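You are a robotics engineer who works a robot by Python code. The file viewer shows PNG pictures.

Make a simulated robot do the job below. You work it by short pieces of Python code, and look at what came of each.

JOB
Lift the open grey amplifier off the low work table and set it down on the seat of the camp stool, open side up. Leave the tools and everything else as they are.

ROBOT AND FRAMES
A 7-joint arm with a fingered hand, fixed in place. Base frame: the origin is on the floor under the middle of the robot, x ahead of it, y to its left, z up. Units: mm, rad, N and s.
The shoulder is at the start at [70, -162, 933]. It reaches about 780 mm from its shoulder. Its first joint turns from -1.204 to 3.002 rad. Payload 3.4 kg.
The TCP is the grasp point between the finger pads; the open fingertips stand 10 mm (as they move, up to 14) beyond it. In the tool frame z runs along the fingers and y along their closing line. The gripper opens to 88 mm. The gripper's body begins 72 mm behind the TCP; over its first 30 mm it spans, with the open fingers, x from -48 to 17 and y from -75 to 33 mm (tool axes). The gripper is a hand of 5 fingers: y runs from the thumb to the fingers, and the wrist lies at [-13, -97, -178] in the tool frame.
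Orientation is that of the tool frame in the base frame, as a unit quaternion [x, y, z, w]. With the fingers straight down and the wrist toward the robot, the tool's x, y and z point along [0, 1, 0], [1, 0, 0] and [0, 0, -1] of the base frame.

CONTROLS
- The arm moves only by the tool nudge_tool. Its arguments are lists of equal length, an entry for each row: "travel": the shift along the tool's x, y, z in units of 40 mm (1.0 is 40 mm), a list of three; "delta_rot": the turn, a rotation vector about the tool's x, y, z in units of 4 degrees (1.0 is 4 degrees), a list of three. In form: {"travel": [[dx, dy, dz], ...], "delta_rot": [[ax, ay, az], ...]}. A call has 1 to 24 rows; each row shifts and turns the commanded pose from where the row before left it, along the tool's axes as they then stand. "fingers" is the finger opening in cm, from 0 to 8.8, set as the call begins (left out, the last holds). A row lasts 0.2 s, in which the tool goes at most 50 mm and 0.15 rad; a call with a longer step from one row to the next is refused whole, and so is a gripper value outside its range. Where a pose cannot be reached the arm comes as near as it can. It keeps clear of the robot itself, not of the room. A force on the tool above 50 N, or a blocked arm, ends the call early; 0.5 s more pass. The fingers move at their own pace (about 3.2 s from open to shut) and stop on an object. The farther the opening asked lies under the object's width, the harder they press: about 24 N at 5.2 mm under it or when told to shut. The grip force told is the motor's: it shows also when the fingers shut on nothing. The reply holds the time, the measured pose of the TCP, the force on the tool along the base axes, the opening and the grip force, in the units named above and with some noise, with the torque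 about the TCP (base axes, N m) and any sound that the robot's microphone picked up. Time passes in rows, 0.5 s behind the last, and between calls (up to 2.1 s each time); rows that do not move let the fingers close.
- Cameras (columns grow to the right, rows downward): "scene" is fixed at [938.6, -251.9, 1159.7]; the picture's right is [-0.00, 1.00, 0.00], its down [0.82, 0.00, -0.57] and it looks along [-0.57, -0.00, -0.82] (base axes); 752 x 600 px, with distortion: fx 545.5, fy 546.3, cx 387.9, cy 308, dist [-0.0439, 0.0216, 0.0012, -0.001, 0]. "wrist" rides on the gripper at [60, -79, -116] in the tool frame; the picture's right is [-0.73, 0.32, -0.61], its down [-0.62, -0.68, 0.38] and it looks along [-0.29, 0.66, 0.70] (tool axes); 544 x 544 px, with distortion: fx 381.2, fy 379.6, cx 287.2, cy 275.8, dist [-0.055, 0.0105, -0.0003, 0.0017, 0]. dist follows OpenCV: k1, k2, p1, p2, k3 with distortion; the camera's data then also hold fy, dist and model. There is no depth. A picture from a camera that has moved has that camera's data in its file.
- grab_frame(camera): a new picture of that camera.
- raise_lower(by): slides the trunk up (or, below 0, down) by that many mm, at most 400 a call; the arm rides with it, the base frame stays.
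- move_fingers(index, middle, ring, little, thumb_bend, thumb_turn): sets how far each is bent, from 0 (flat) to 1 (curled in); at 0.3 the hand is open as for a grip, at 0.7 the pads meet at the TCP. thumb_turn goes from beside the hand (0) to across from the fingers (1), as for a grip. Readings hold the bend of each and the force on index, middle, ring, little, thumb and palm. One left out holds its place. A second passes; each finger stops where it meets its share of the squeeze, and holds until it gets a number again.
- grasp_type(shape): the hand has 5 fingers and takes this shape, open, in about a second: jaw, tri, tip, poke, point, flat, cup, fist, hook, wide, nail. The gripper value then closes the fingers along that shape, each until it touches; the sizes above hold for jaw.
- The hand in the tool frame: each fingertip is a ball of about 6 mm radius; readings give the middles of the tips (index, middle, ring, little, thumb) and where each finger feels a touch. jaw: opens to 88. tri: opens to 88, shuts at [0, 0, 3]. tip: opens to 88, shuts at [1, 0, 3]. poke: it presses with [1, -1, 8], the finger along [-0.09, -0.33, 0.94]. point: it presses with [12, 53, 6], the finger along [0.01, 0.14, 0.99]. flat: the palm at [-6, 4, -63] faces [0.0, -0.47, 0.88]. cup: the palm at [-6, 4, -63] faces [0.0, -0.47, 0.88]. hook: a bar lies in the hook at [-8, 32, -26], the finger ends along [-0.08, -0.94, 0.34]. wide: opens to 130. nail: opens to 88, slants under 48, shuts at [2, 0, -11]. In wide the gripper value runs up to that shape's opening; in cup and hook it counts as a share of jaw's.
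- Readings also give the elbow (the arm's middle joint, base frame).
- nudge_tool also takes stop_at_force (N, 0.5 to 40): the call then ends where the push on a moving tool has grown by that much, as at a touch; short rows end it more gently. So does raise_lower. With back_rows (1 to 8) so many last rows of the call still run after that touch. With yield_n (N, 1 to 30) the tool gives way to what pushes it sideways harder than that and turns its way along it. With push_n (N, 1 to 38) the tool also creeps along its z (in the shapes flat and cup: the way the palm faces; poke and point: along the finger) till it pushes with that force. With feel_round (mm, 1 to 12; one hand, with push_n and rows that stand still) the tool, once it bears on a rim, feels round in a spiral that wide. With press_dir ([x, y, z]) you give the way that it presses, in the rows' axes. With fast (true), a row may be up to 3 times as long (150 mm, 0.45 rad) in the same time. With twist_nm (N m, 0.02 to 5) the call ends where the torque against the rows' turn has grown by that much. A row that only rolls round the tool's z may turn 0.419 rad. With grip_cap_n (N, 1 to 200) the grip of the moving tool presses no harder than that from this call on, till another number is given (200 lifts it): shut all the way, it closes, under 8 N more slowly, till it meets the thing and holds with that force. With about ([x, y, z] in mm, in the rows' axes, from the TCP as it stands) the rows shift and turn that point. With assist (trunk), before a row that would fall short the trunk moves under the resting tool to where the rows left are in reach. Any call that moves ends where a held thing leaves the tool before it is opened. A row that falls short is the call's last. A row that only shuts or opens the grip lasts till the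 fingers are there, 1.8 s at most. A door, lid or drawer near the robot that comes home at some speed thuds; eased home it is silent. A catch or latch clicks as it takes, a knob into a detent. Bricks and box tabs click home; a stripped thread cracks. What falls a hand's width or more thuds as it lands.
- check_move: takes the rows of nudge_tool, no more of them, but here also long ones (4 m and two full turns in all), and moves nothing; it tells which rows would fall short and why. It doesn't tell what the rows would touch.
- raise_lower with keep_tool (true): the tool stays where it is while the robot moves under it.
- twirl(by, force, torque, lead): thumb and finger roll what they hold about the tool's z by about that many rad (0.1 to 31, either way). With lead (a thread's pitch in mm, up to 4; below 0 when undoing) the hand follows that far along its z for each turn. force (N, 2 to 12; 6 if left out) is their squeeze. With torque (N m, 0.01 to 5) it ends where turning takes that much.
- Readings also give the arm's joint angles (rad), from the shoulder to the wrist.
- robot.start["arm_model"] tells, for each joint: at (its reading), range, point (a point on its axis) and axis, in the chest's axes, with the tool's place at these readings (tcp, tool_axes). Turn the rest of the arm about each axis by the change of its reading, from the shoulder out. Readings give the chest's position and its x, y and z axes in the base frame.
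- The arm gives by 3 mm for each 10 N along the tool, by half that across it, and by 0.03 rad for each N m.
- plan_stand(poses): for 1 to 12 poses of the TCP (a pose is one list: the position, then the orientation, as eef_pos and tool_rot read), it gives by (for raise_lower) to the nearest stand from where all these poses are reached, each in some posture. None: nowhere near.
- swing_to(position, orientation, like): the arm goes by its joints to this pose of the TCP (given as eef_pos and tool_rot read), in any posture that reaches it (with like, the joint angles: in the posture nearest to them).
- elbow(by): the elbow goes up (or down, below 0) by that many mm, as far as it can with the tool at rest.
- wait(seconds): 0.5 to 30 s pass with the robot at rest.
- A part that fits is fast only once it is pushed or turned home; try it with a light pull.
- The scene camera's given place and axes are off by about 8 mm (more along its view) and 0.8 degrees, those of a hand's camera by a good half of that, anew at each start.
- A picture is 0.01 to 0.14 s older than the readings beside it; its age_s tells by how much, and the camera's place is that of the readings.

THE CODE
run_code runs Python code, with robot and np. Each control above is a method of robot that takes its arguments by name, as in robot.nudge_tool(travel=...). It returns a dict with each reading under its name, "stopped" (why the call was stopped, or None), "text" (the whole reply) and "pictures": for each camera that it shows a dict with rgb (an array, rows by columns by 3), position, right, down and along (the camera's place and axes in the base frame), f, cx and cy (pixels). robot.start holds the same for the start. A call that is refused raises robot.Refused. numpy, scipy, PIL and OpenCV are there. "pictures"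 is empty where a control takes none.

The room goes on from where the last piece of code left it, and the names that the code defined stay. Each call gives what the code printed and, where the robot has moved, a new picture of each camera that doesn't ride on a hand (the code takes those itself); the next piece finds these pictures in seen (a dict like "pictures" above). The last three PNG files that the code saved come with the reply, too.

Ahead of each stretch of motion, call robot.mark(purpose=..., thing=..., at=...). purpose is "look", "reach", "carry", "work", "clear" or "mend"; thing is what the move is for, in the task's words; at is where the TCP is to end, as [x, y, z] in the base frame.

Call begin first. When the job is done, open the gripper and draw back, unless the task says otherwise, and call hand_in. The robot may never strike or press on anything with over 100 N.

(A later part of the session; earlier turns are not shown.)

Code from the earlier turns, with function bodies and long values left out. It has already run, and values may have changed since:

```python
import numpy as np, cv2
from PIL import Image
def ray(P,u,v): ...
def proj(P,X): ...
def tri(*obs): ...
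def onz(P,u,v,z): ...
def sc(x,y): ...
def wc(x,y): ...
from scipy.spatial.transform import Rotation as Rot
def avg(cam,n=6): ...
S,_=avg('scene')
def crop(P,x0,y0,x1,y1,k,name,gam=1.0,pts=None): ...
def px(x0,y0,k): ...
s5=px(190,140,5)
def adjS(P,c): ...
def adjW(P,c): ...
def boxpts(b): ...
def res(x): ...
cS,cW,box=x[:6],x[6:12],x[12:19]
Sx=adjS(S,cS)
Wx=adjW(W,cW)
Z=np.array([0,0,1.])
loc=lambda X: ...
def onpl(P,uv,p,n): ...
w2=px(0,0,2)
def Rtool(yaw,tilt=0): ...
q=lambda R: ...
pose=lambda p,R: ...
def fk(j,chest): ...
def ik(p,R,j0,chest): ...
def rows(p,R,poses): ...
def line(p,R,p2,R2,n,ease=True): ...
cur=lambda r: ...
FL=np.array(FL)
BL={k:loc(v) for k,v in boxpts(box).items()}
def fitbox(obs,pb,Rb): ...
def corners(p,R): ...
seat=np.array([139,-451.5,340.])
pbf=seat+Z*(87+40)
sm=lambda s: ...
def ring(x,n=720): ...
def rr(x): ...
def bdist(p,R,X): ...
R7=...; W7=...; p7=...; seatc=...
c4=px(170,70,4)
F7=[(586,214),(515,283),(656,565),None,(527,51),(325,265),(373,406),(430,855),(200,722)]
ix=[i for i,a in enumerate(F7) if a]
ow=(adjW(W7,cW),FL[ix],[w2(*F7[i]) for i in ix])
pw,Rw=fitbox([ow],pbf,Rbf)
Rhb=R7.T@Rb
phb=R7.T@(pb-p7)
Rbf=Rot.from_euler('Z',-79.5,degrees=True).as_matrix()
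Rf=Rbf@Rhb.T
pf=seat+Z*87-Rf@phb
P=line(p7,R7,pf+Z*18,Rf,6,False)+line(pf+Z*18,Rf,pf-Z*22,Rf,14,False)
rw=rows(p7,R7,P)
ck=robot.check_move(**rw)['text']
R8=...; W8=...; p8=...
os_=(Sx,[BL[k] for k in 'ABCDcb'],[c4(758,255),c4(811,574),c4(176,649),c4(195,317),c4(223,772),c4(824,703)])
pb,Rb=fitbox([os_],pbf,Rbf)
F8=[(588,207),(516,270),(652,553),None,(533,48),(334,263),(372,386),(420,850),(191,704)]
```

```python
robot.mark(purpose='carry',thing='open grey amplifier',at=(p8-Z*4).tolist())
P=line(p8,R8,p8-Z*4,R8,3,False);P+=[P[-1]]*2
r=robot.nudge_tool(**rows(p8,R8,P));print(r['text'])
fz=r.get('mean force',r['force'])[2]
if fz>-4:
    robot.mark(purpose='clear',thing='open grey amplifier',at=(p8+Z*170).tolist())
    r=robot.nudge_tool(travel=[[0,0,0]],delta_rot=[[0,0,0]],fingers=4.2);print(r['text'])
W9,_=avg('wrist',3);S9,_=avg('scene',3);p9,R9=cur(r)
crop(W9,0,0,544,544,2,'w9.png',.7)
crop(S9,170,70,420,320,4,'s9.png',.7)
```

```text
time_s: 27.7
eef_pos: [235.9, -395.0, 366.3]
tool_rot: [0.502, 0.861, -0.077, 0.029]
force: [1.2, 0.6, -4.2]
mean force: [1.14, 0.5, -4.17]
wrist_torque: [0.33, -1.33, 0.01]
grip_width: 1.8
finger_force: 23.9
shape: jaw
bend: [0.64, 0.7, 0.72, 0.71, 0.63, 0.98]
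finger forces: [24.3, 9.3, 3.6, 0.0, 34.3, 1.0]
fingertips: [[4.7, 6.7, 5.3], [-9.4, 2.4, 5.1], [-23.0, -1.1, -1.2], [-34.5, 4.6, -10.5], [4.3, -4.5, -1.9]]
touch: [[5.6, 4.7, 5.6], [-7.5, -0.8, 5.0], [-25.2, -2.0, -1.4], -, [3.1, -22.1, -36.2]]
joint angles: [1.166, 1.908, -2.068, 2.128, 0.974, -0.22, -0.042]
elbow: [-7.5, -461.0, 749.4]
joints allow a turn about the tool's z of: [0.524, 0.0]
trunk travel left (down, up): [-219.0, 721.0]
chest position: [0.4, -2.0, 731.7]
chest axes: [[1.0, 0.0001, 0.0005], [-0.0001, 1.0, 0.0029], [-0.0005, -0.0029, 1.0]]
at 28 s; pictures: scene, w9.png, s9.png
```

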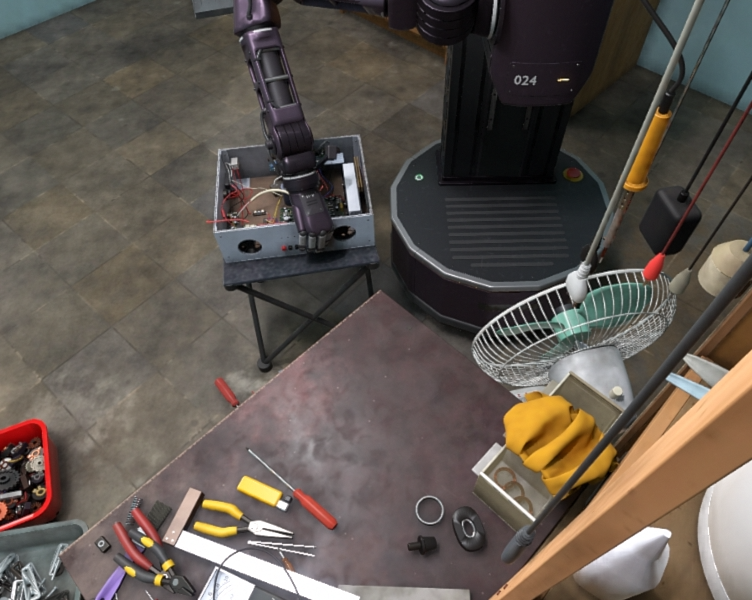

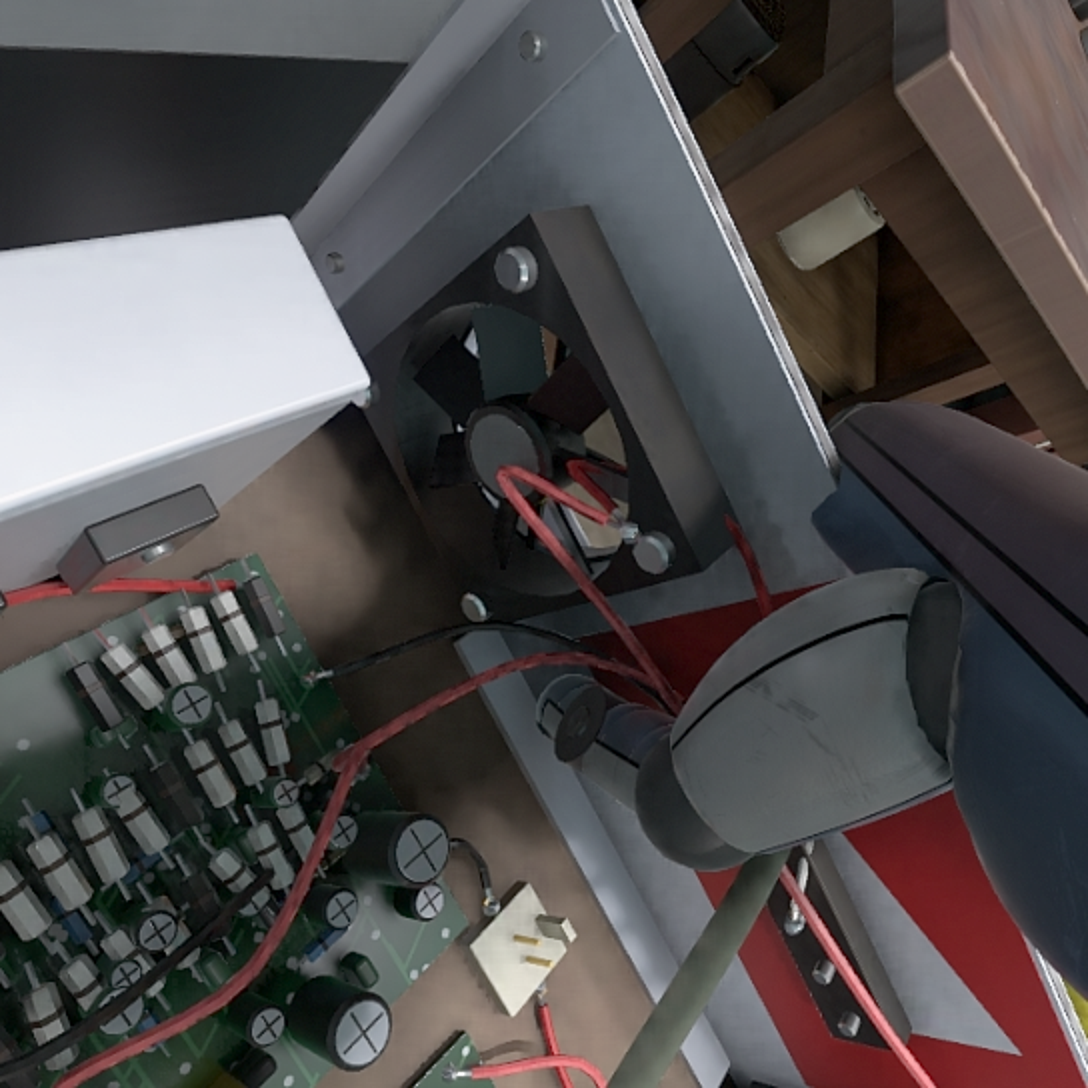

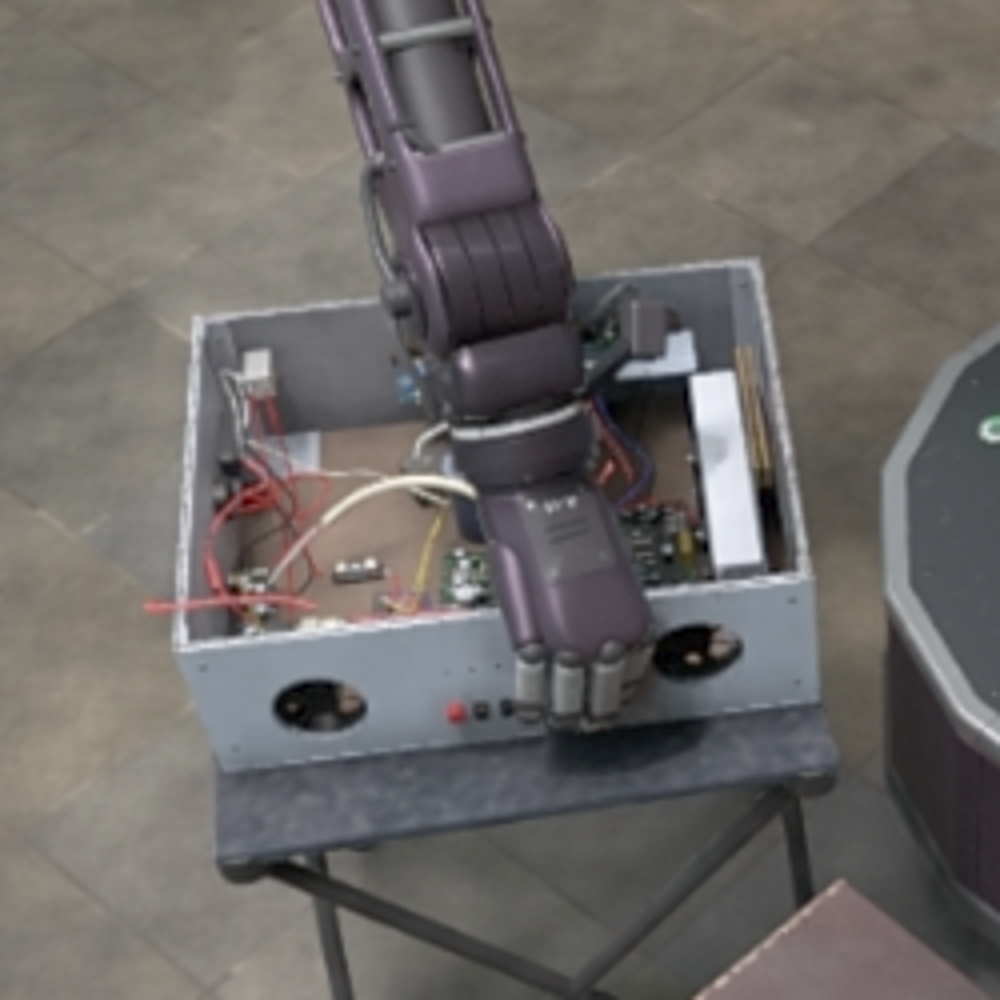

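```python
robot.mark(purpose='clear',thing='open grey amplifier',at=(p9+Z*170).tolist())
r=robot.nudge_tool(travel=[[0,0,0]],delta_rot=[[0,0,0]],fingers=4.2);print(r['text'])
W10,_=avg('wrist',3);S10,_=avg('scene',3);p10,R10=cur(r)
crop(W10,0,0,544,544,2,'w10.png',.7)
crop(S10,170,70,420,320,4,'s10.png',.7)
print(robot.check_move(**rows(p10,R10,line(p10,R10,p10+Z*170,R10,10)))['text'])
```

```text
time_s: 30.1
eef_pos: [235.5, -395.2, 366.2]
tool_rot: [0.503, 0.861, -0.078, 0.028]
force: [-0.3, 1.4, -0.8]
mean force: [0.69, 1.36, -2.76]
wrist_torque: [-0.05, -0.01, -0.05]
grip_width: 42.9
finger_force: 0.1
shape: jaw
bend: [0.51, 0.51, 0.51, 0.51, 0.5, 1.0]
finger forces: [0.0, 0.0, 0.1, 0.0, 0.0, 0.3]
fingertips: [[5.0, 27.7, 2.8], [-8.9, 26.1, 2.9], [-23.5, 27.9, 0.8], [-36.2, 29.0, -10.4], [-0.7, -28.8, 2.3]]
joint angles: [1.161, 1.906, -2.065, 2.126, 0.979, -0.218, -0.042]
elbow: [-7.5, -461.0, 749.4]
joints allow a turn about the tool's z of: [0.524, 0.0]
trunk travel left (down, up): [-218.0, 722.0]
chest position: [0.4, -1.7, 731.7]
chest axes: [[1.0, -0.0002, 0.0005], [0.0001, 1.0, 0.0025], [-0.0005, -0.0025, 1.0]]
every row is in reach
fingertips at the last pose, as now bent (base frame): [[257.0, -379.0, 527.0], [264.0, -391.0, 529.0], [271.0, -402.0, 532.0], [280.0, -411.0, 545.0], [211.0, -410.0, 534.0]]
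at 30 s; pictures: scene, w10.png, s10.png
```

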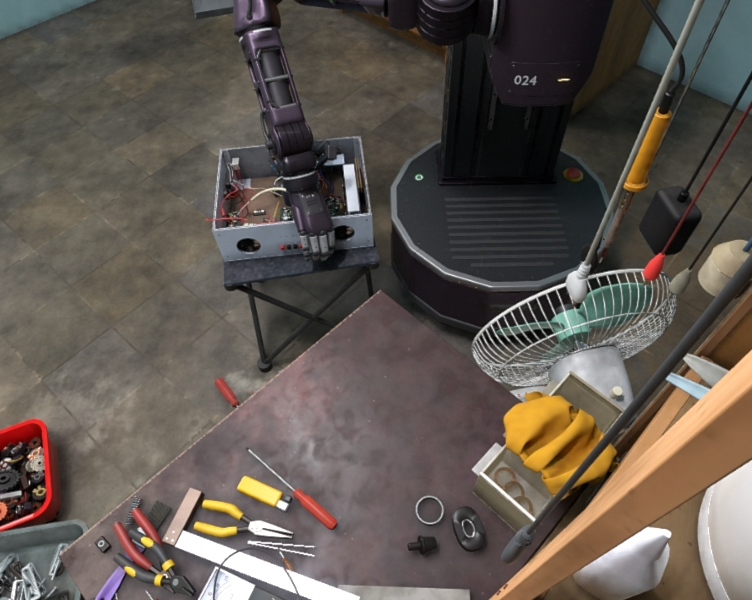

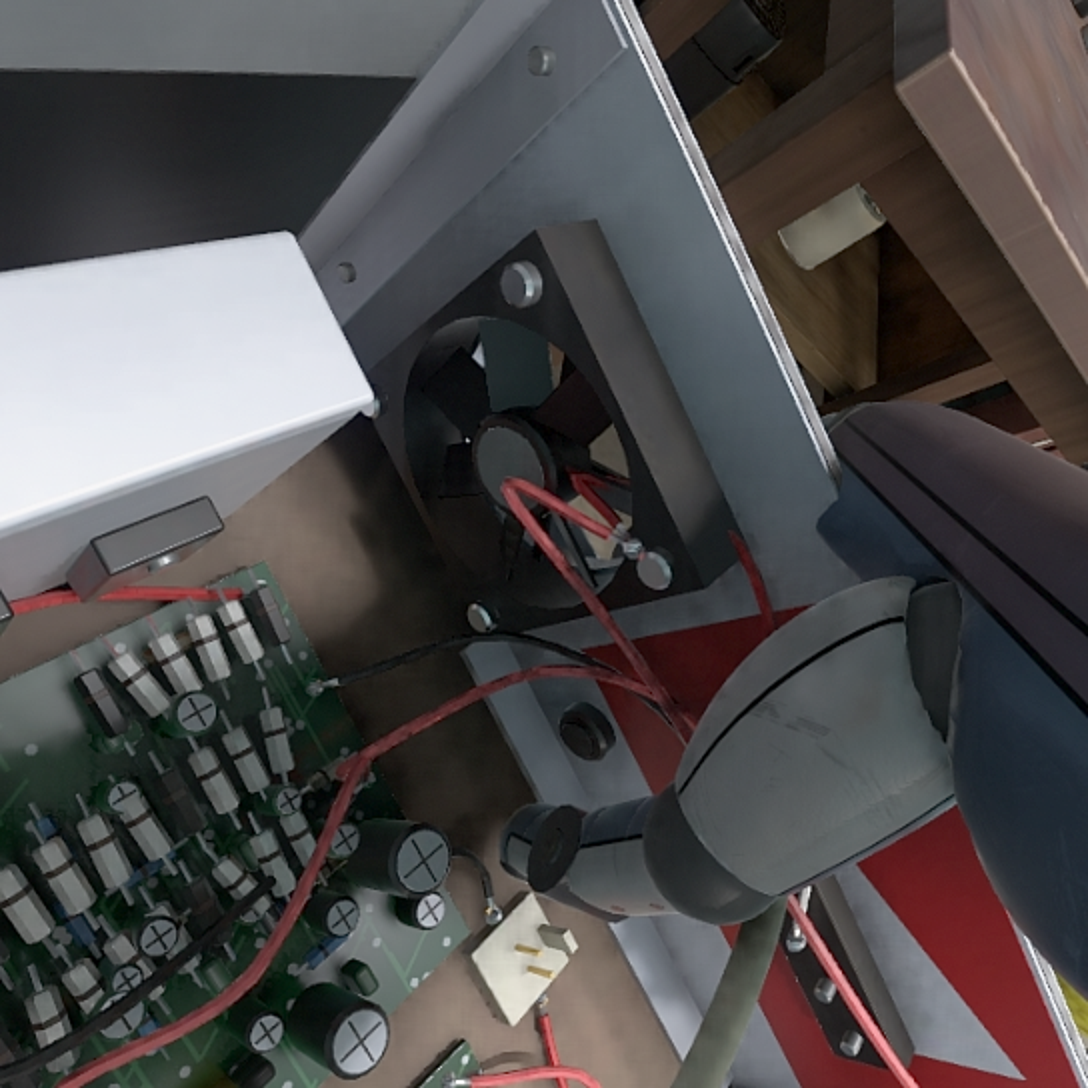

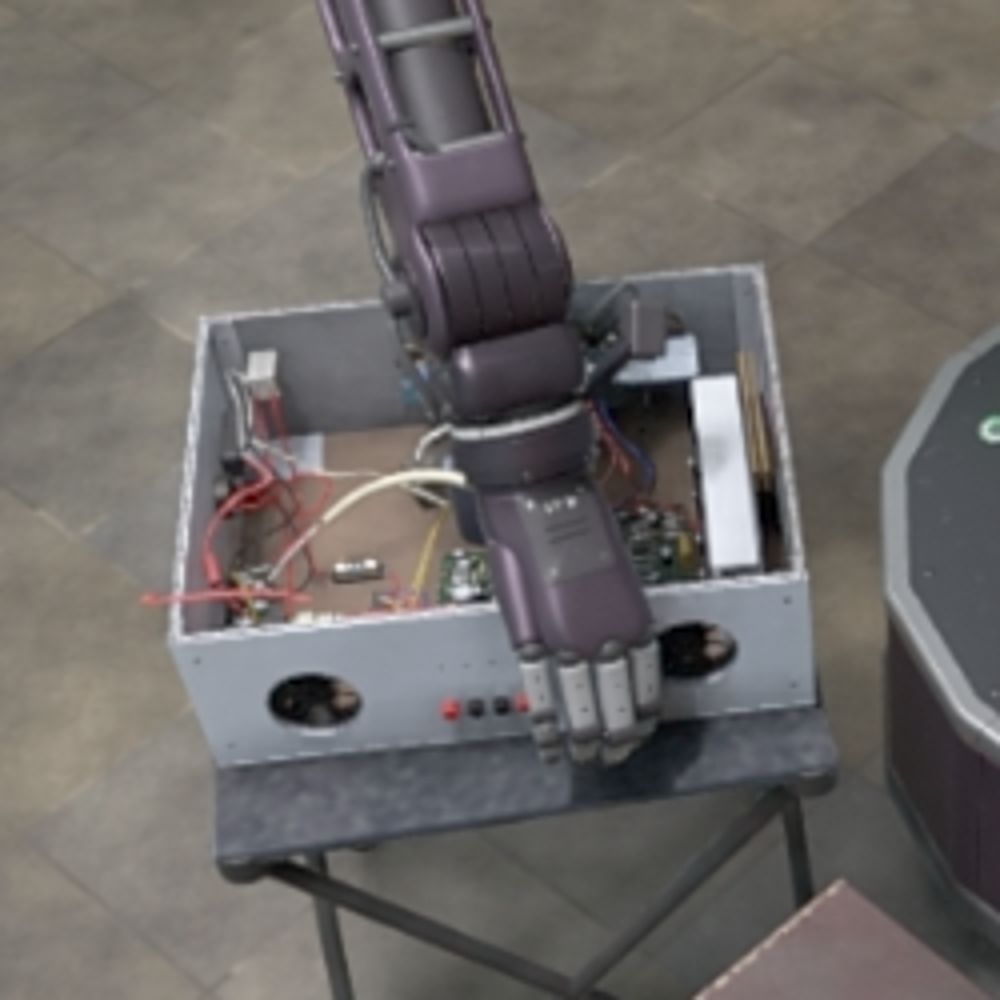

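```python
r=robot.nudge_tool(**rows(p10,R10,line(p10,R10,p10+Z*60,R10,12,False)),stop_at_force=5)
print(r['stopped'],r['eef_pos'],r['force'],r['finger forces'])
if not r['stopped']:
    p,R=cur(r)
    r=robot.nudge_tool(**rows(p,R,line(p,R,p10+Z*180,R,7)),fingers=8.8);print(r['text'])
S11,_=avg('scene',4)
crop(S11,170,70,420,390,4,'s11.png',.7,proj(Sx,seatc))
d=np.abs(S11['rgb'].astype(int)-S['rgb'].astype(int)).max(2)
Image.fromarray(np.clip(d*4,0,255).astype(np.uint8)).save('diff.png')
```

```text
stopped in row 12: the force on the tool changed by as much as was asked; the commanded pose now lies on the row's line, as far along as the tool got [235.8, -395.3, 414.4] [-1.8, 2.9, 4.1] [0.0, 0.0, 0.1, 0.0, 0.0, 0.0]
at 33 s; pictures: scene, s11.png, diff.png
```

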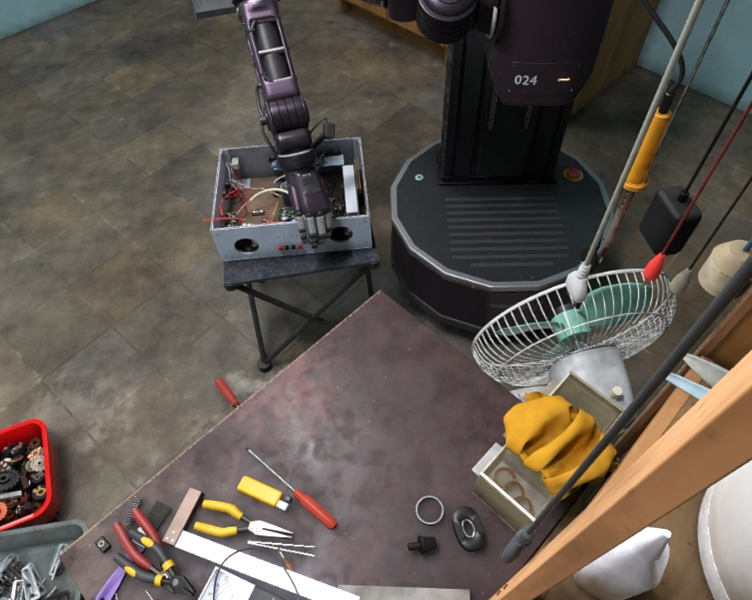

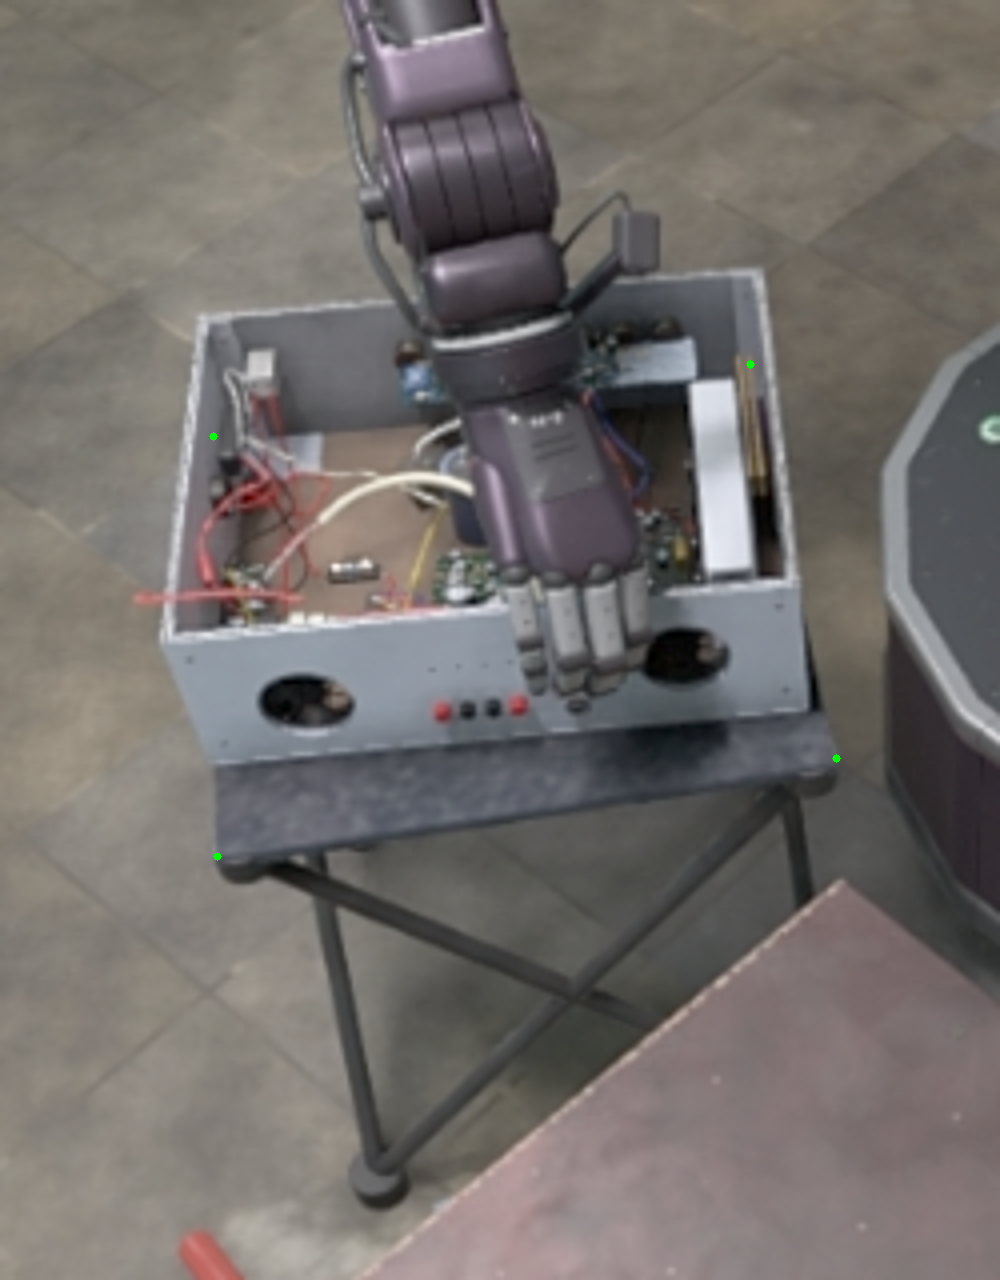

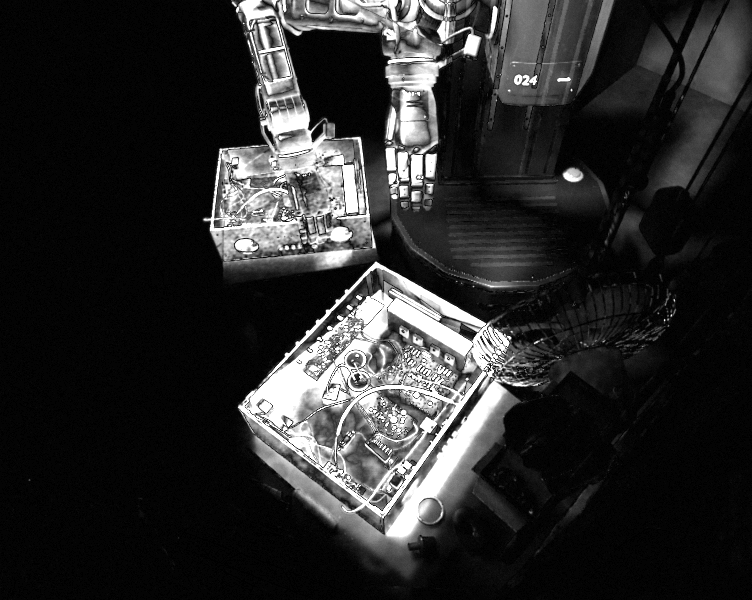

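```python
print(r['text'])
W11,_=avg('wrist',3);crop(W11,0,0,544,544,2,'w11.png',.7)
p,R=cur(r)
print(robot.check_move(**rows(p,R,line(p,R,p10+Z*180,R,7)))['text'])
```

```text
time_s: 33.0
eef_pos: [235.8, -395.3, 414.4]
tool_rot: [0.504, 0.86, -0.078, 0.029]
force: [-1.8, 2.9, 4.1]
wrist_torque: [-0.05, 0.09, -0.09]
grip_width: 42.6
finger_force: 0.0
shape: jaw
bend: [0.51, 0.51, 0.51, 0.51, 0.5, 1.0]
finger forces: [0.0, 0.0, 0.1, 0.0, 0.0, 0.0]
fingertips: [[5.0, 27.7, 2.8], [-8.9, 26.1, 2.9], [-23.5, 27.9, 0.8], [-36.2, 29.0, -10.4], [-2.1, -28.8, 1.7]]
joint angles: [0.937, 2.005, -1.765, 2.227, 1.236, -0.255, -0.213]
elbow: [-16.1, -453.2, 787.7]
joints allow a turn about the tool's z of: [0.0, 0.0]
trunk travel left (down, up): [-218.0, 722.0]
chest position: [-0.7, -2.4, 731.4]
chest axes: [[1.0, 0.0, 0.001], [0.0, 1.0, 0.0018], [-0.001, -0.0018, 1.0]]
stopped in row 12: the force on the tool changed by as much as was asked; the commanded pose now lies on the row's line, as far along as the tool got
every row is in reach
fingertips at the last pose, as now bent (base frame): [[257.0, -378.0, 539.0], [264.0, -390.0, 541.0], [271.0, -402.0, 544.0], [280.0, -410.0, 557.0], [212.0, -410.0, 547.0]]
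at 33 s; pictures: scene, w11.png
```

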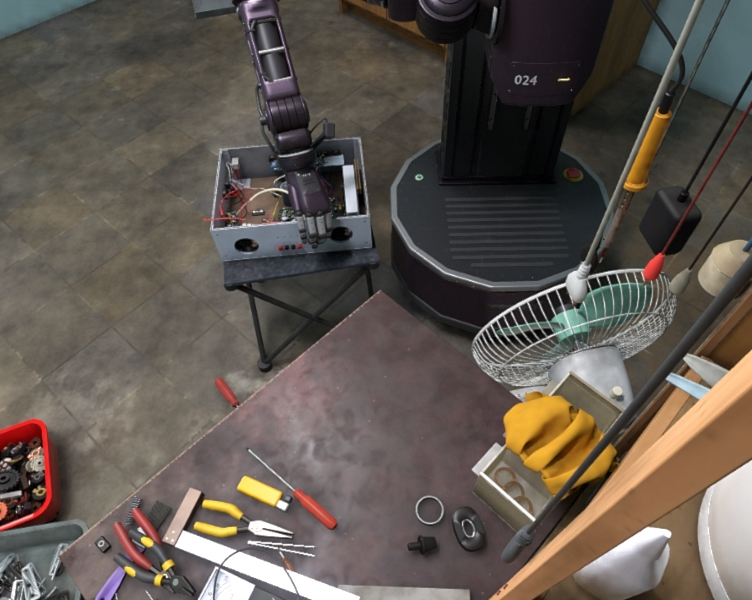

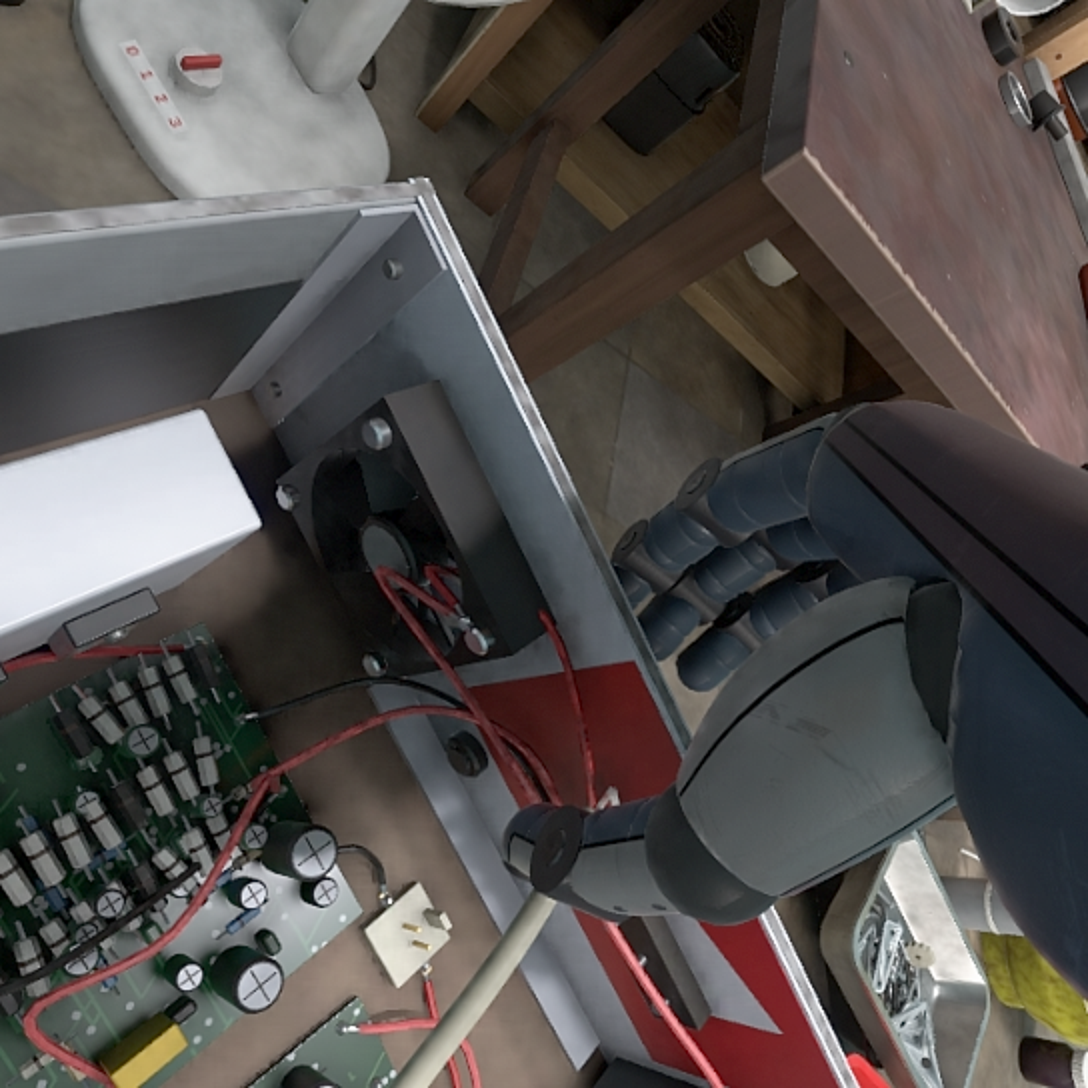

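```python
side=-Rbf[:,0]
robot.mark(purpose='clear',thing='open grey amplifier',at=(p+side*6+Z*135).tolist())
P=[(p+side*3+Z*4,R),(p+side*5+Z*13,R),(p+side*6+Z*27,R),(p+side*6+Z*45,R)]
r=robot.nudge_tool(**rows(p,R,P));print(r['stopped'],r['eef_pos'],r['force'],r['finger forces'])
if not r['stopped'] and np.linalg.norm(r['force'])<3:
    r=robot.nudge_tool(**rows(*P[-1],line(*P[-1],p+side*6+Z*135,R,7,False)),fingers=8.8);print(r['text'])
S12,_=avg('scene',4);W12,_=avg('wrist',3)
crop(S12,170,70,420,390,4,'s12.png',.7,proj(Sx,seatc));crop(W12,0,0,544,544,2,'w12.png',.7)
```

```text
None [235.6, -392.4, 456.6] [-0.8, 0.4, 0.1] [0.0, 0.0, 0.0, 0.0, 0.0, 0.0]
time_s: 36.8
eef_pos: [235.4, -388.1, 549.0]
tool_rot: [0.503, 0.861, -0.077, 0.028]
force: [0.2, 1.5, 0.0]
wrist_torque: [-0.02, 0.0, 0.02]
grip_width: 88.0
finger_force: 0.1
shape: jaw
bend: [0.3, 0.3, 0.3, 0.31, 0.3, 0.97]
finger forces: [0.0, 0.1, 0.0, 0.1, 0.0, 0.0]
fingertips: [[5.0, 49.4, 2.1], [-9.9, 50.0, 4.2], [-23.2, 51.7, -0.2], [-36.5, 47.4, -16.1], [0.5, -49.9, 1.6]]
joint angles: [0.916, 2.285, -1.337, 2.374, 1.869, -0.546, -0.586]
elbow: [-70.9, -410.8, 856.7]
joints allow a turn about the tool's z of: [0.175, -3.491]
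trunk travel left (down, up): [-226.0, 714.0]
chest position: [0.5, -1.3, 741.4]
chest axes: [[1.0, 0.0, 0.0007], [0.0, 1.0, 0.0024], [-0.0007, -0.0024, 1.0]]
at 37 s; pictures: scene, s12.png, w12.png
```

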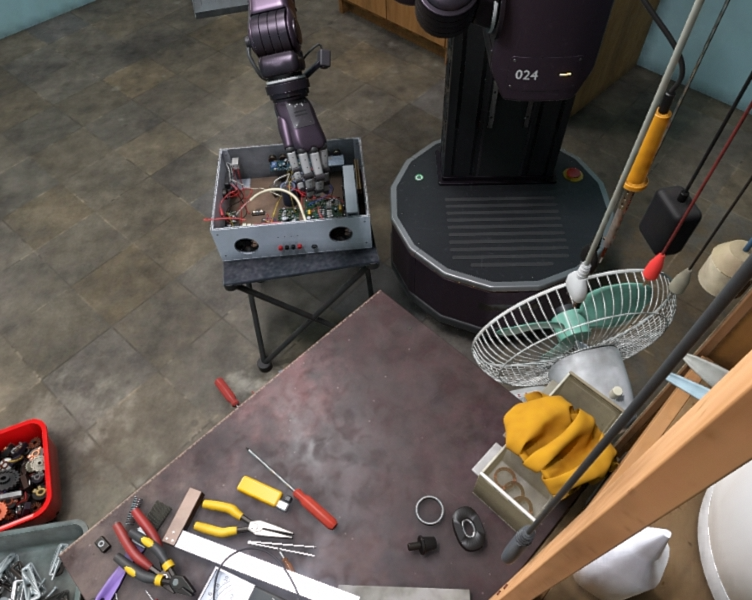

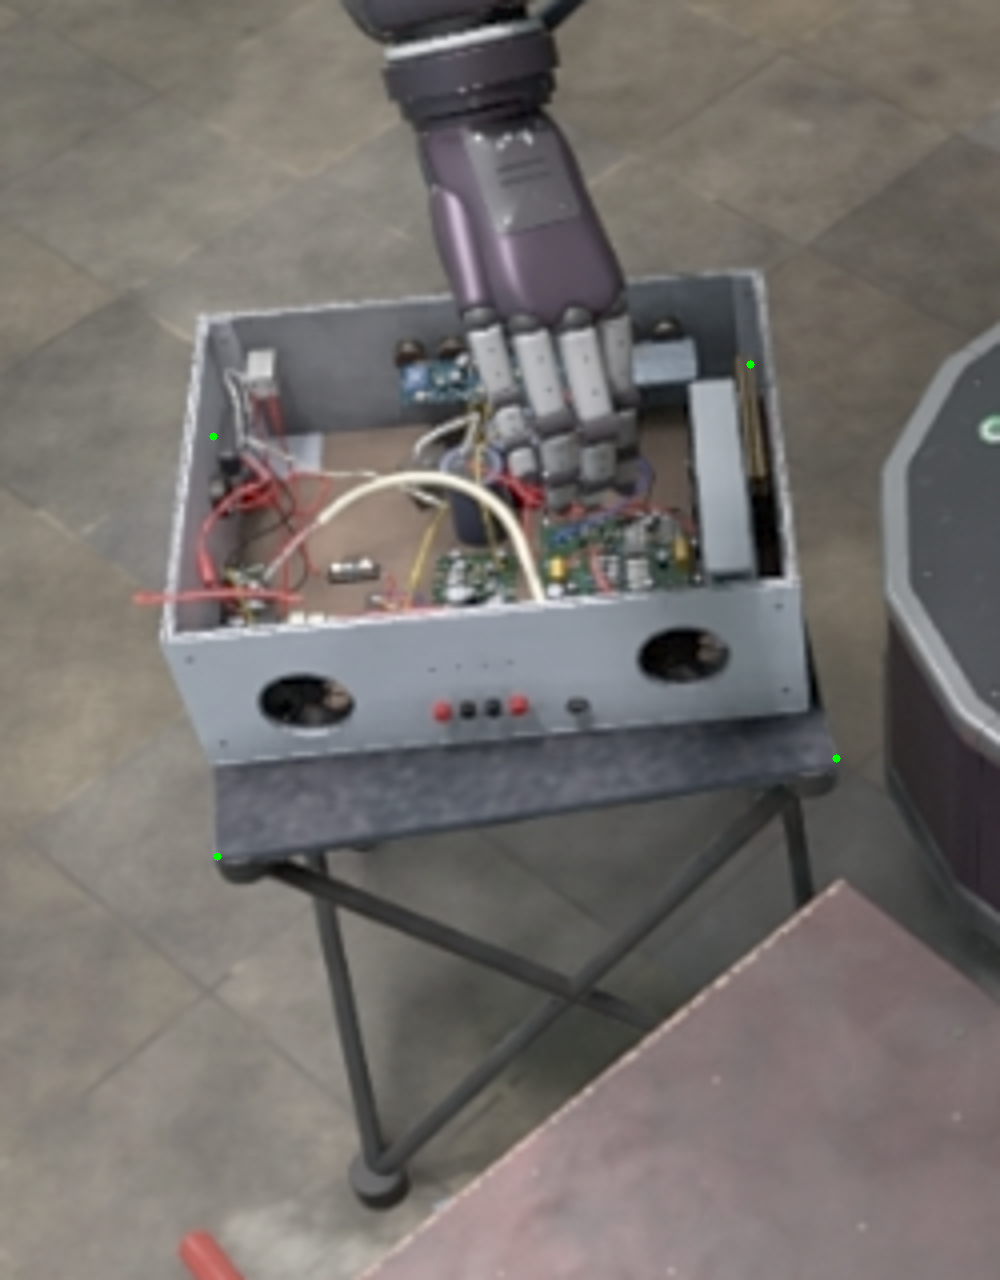

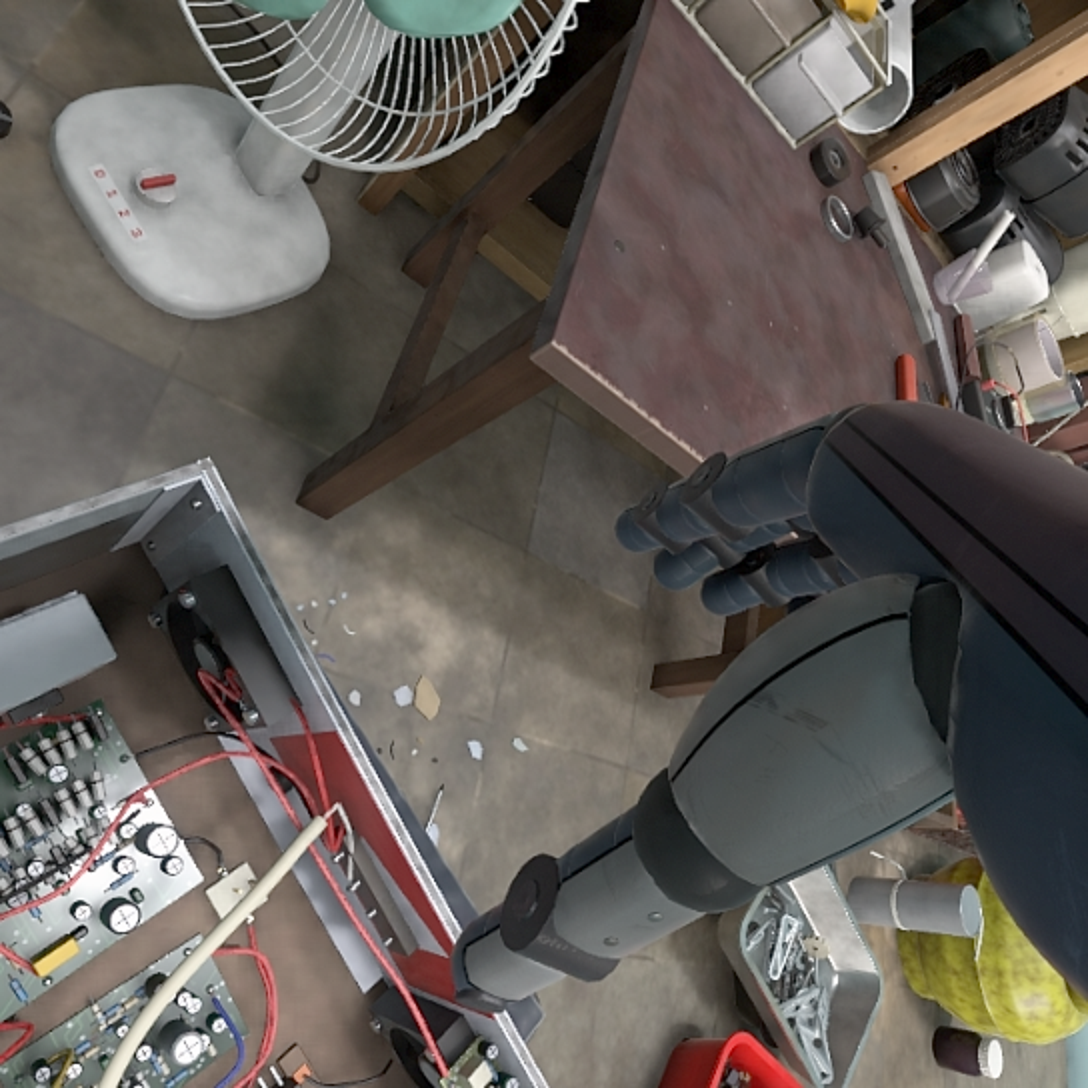

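Request:
hand_in()

```text
Handed in.
```

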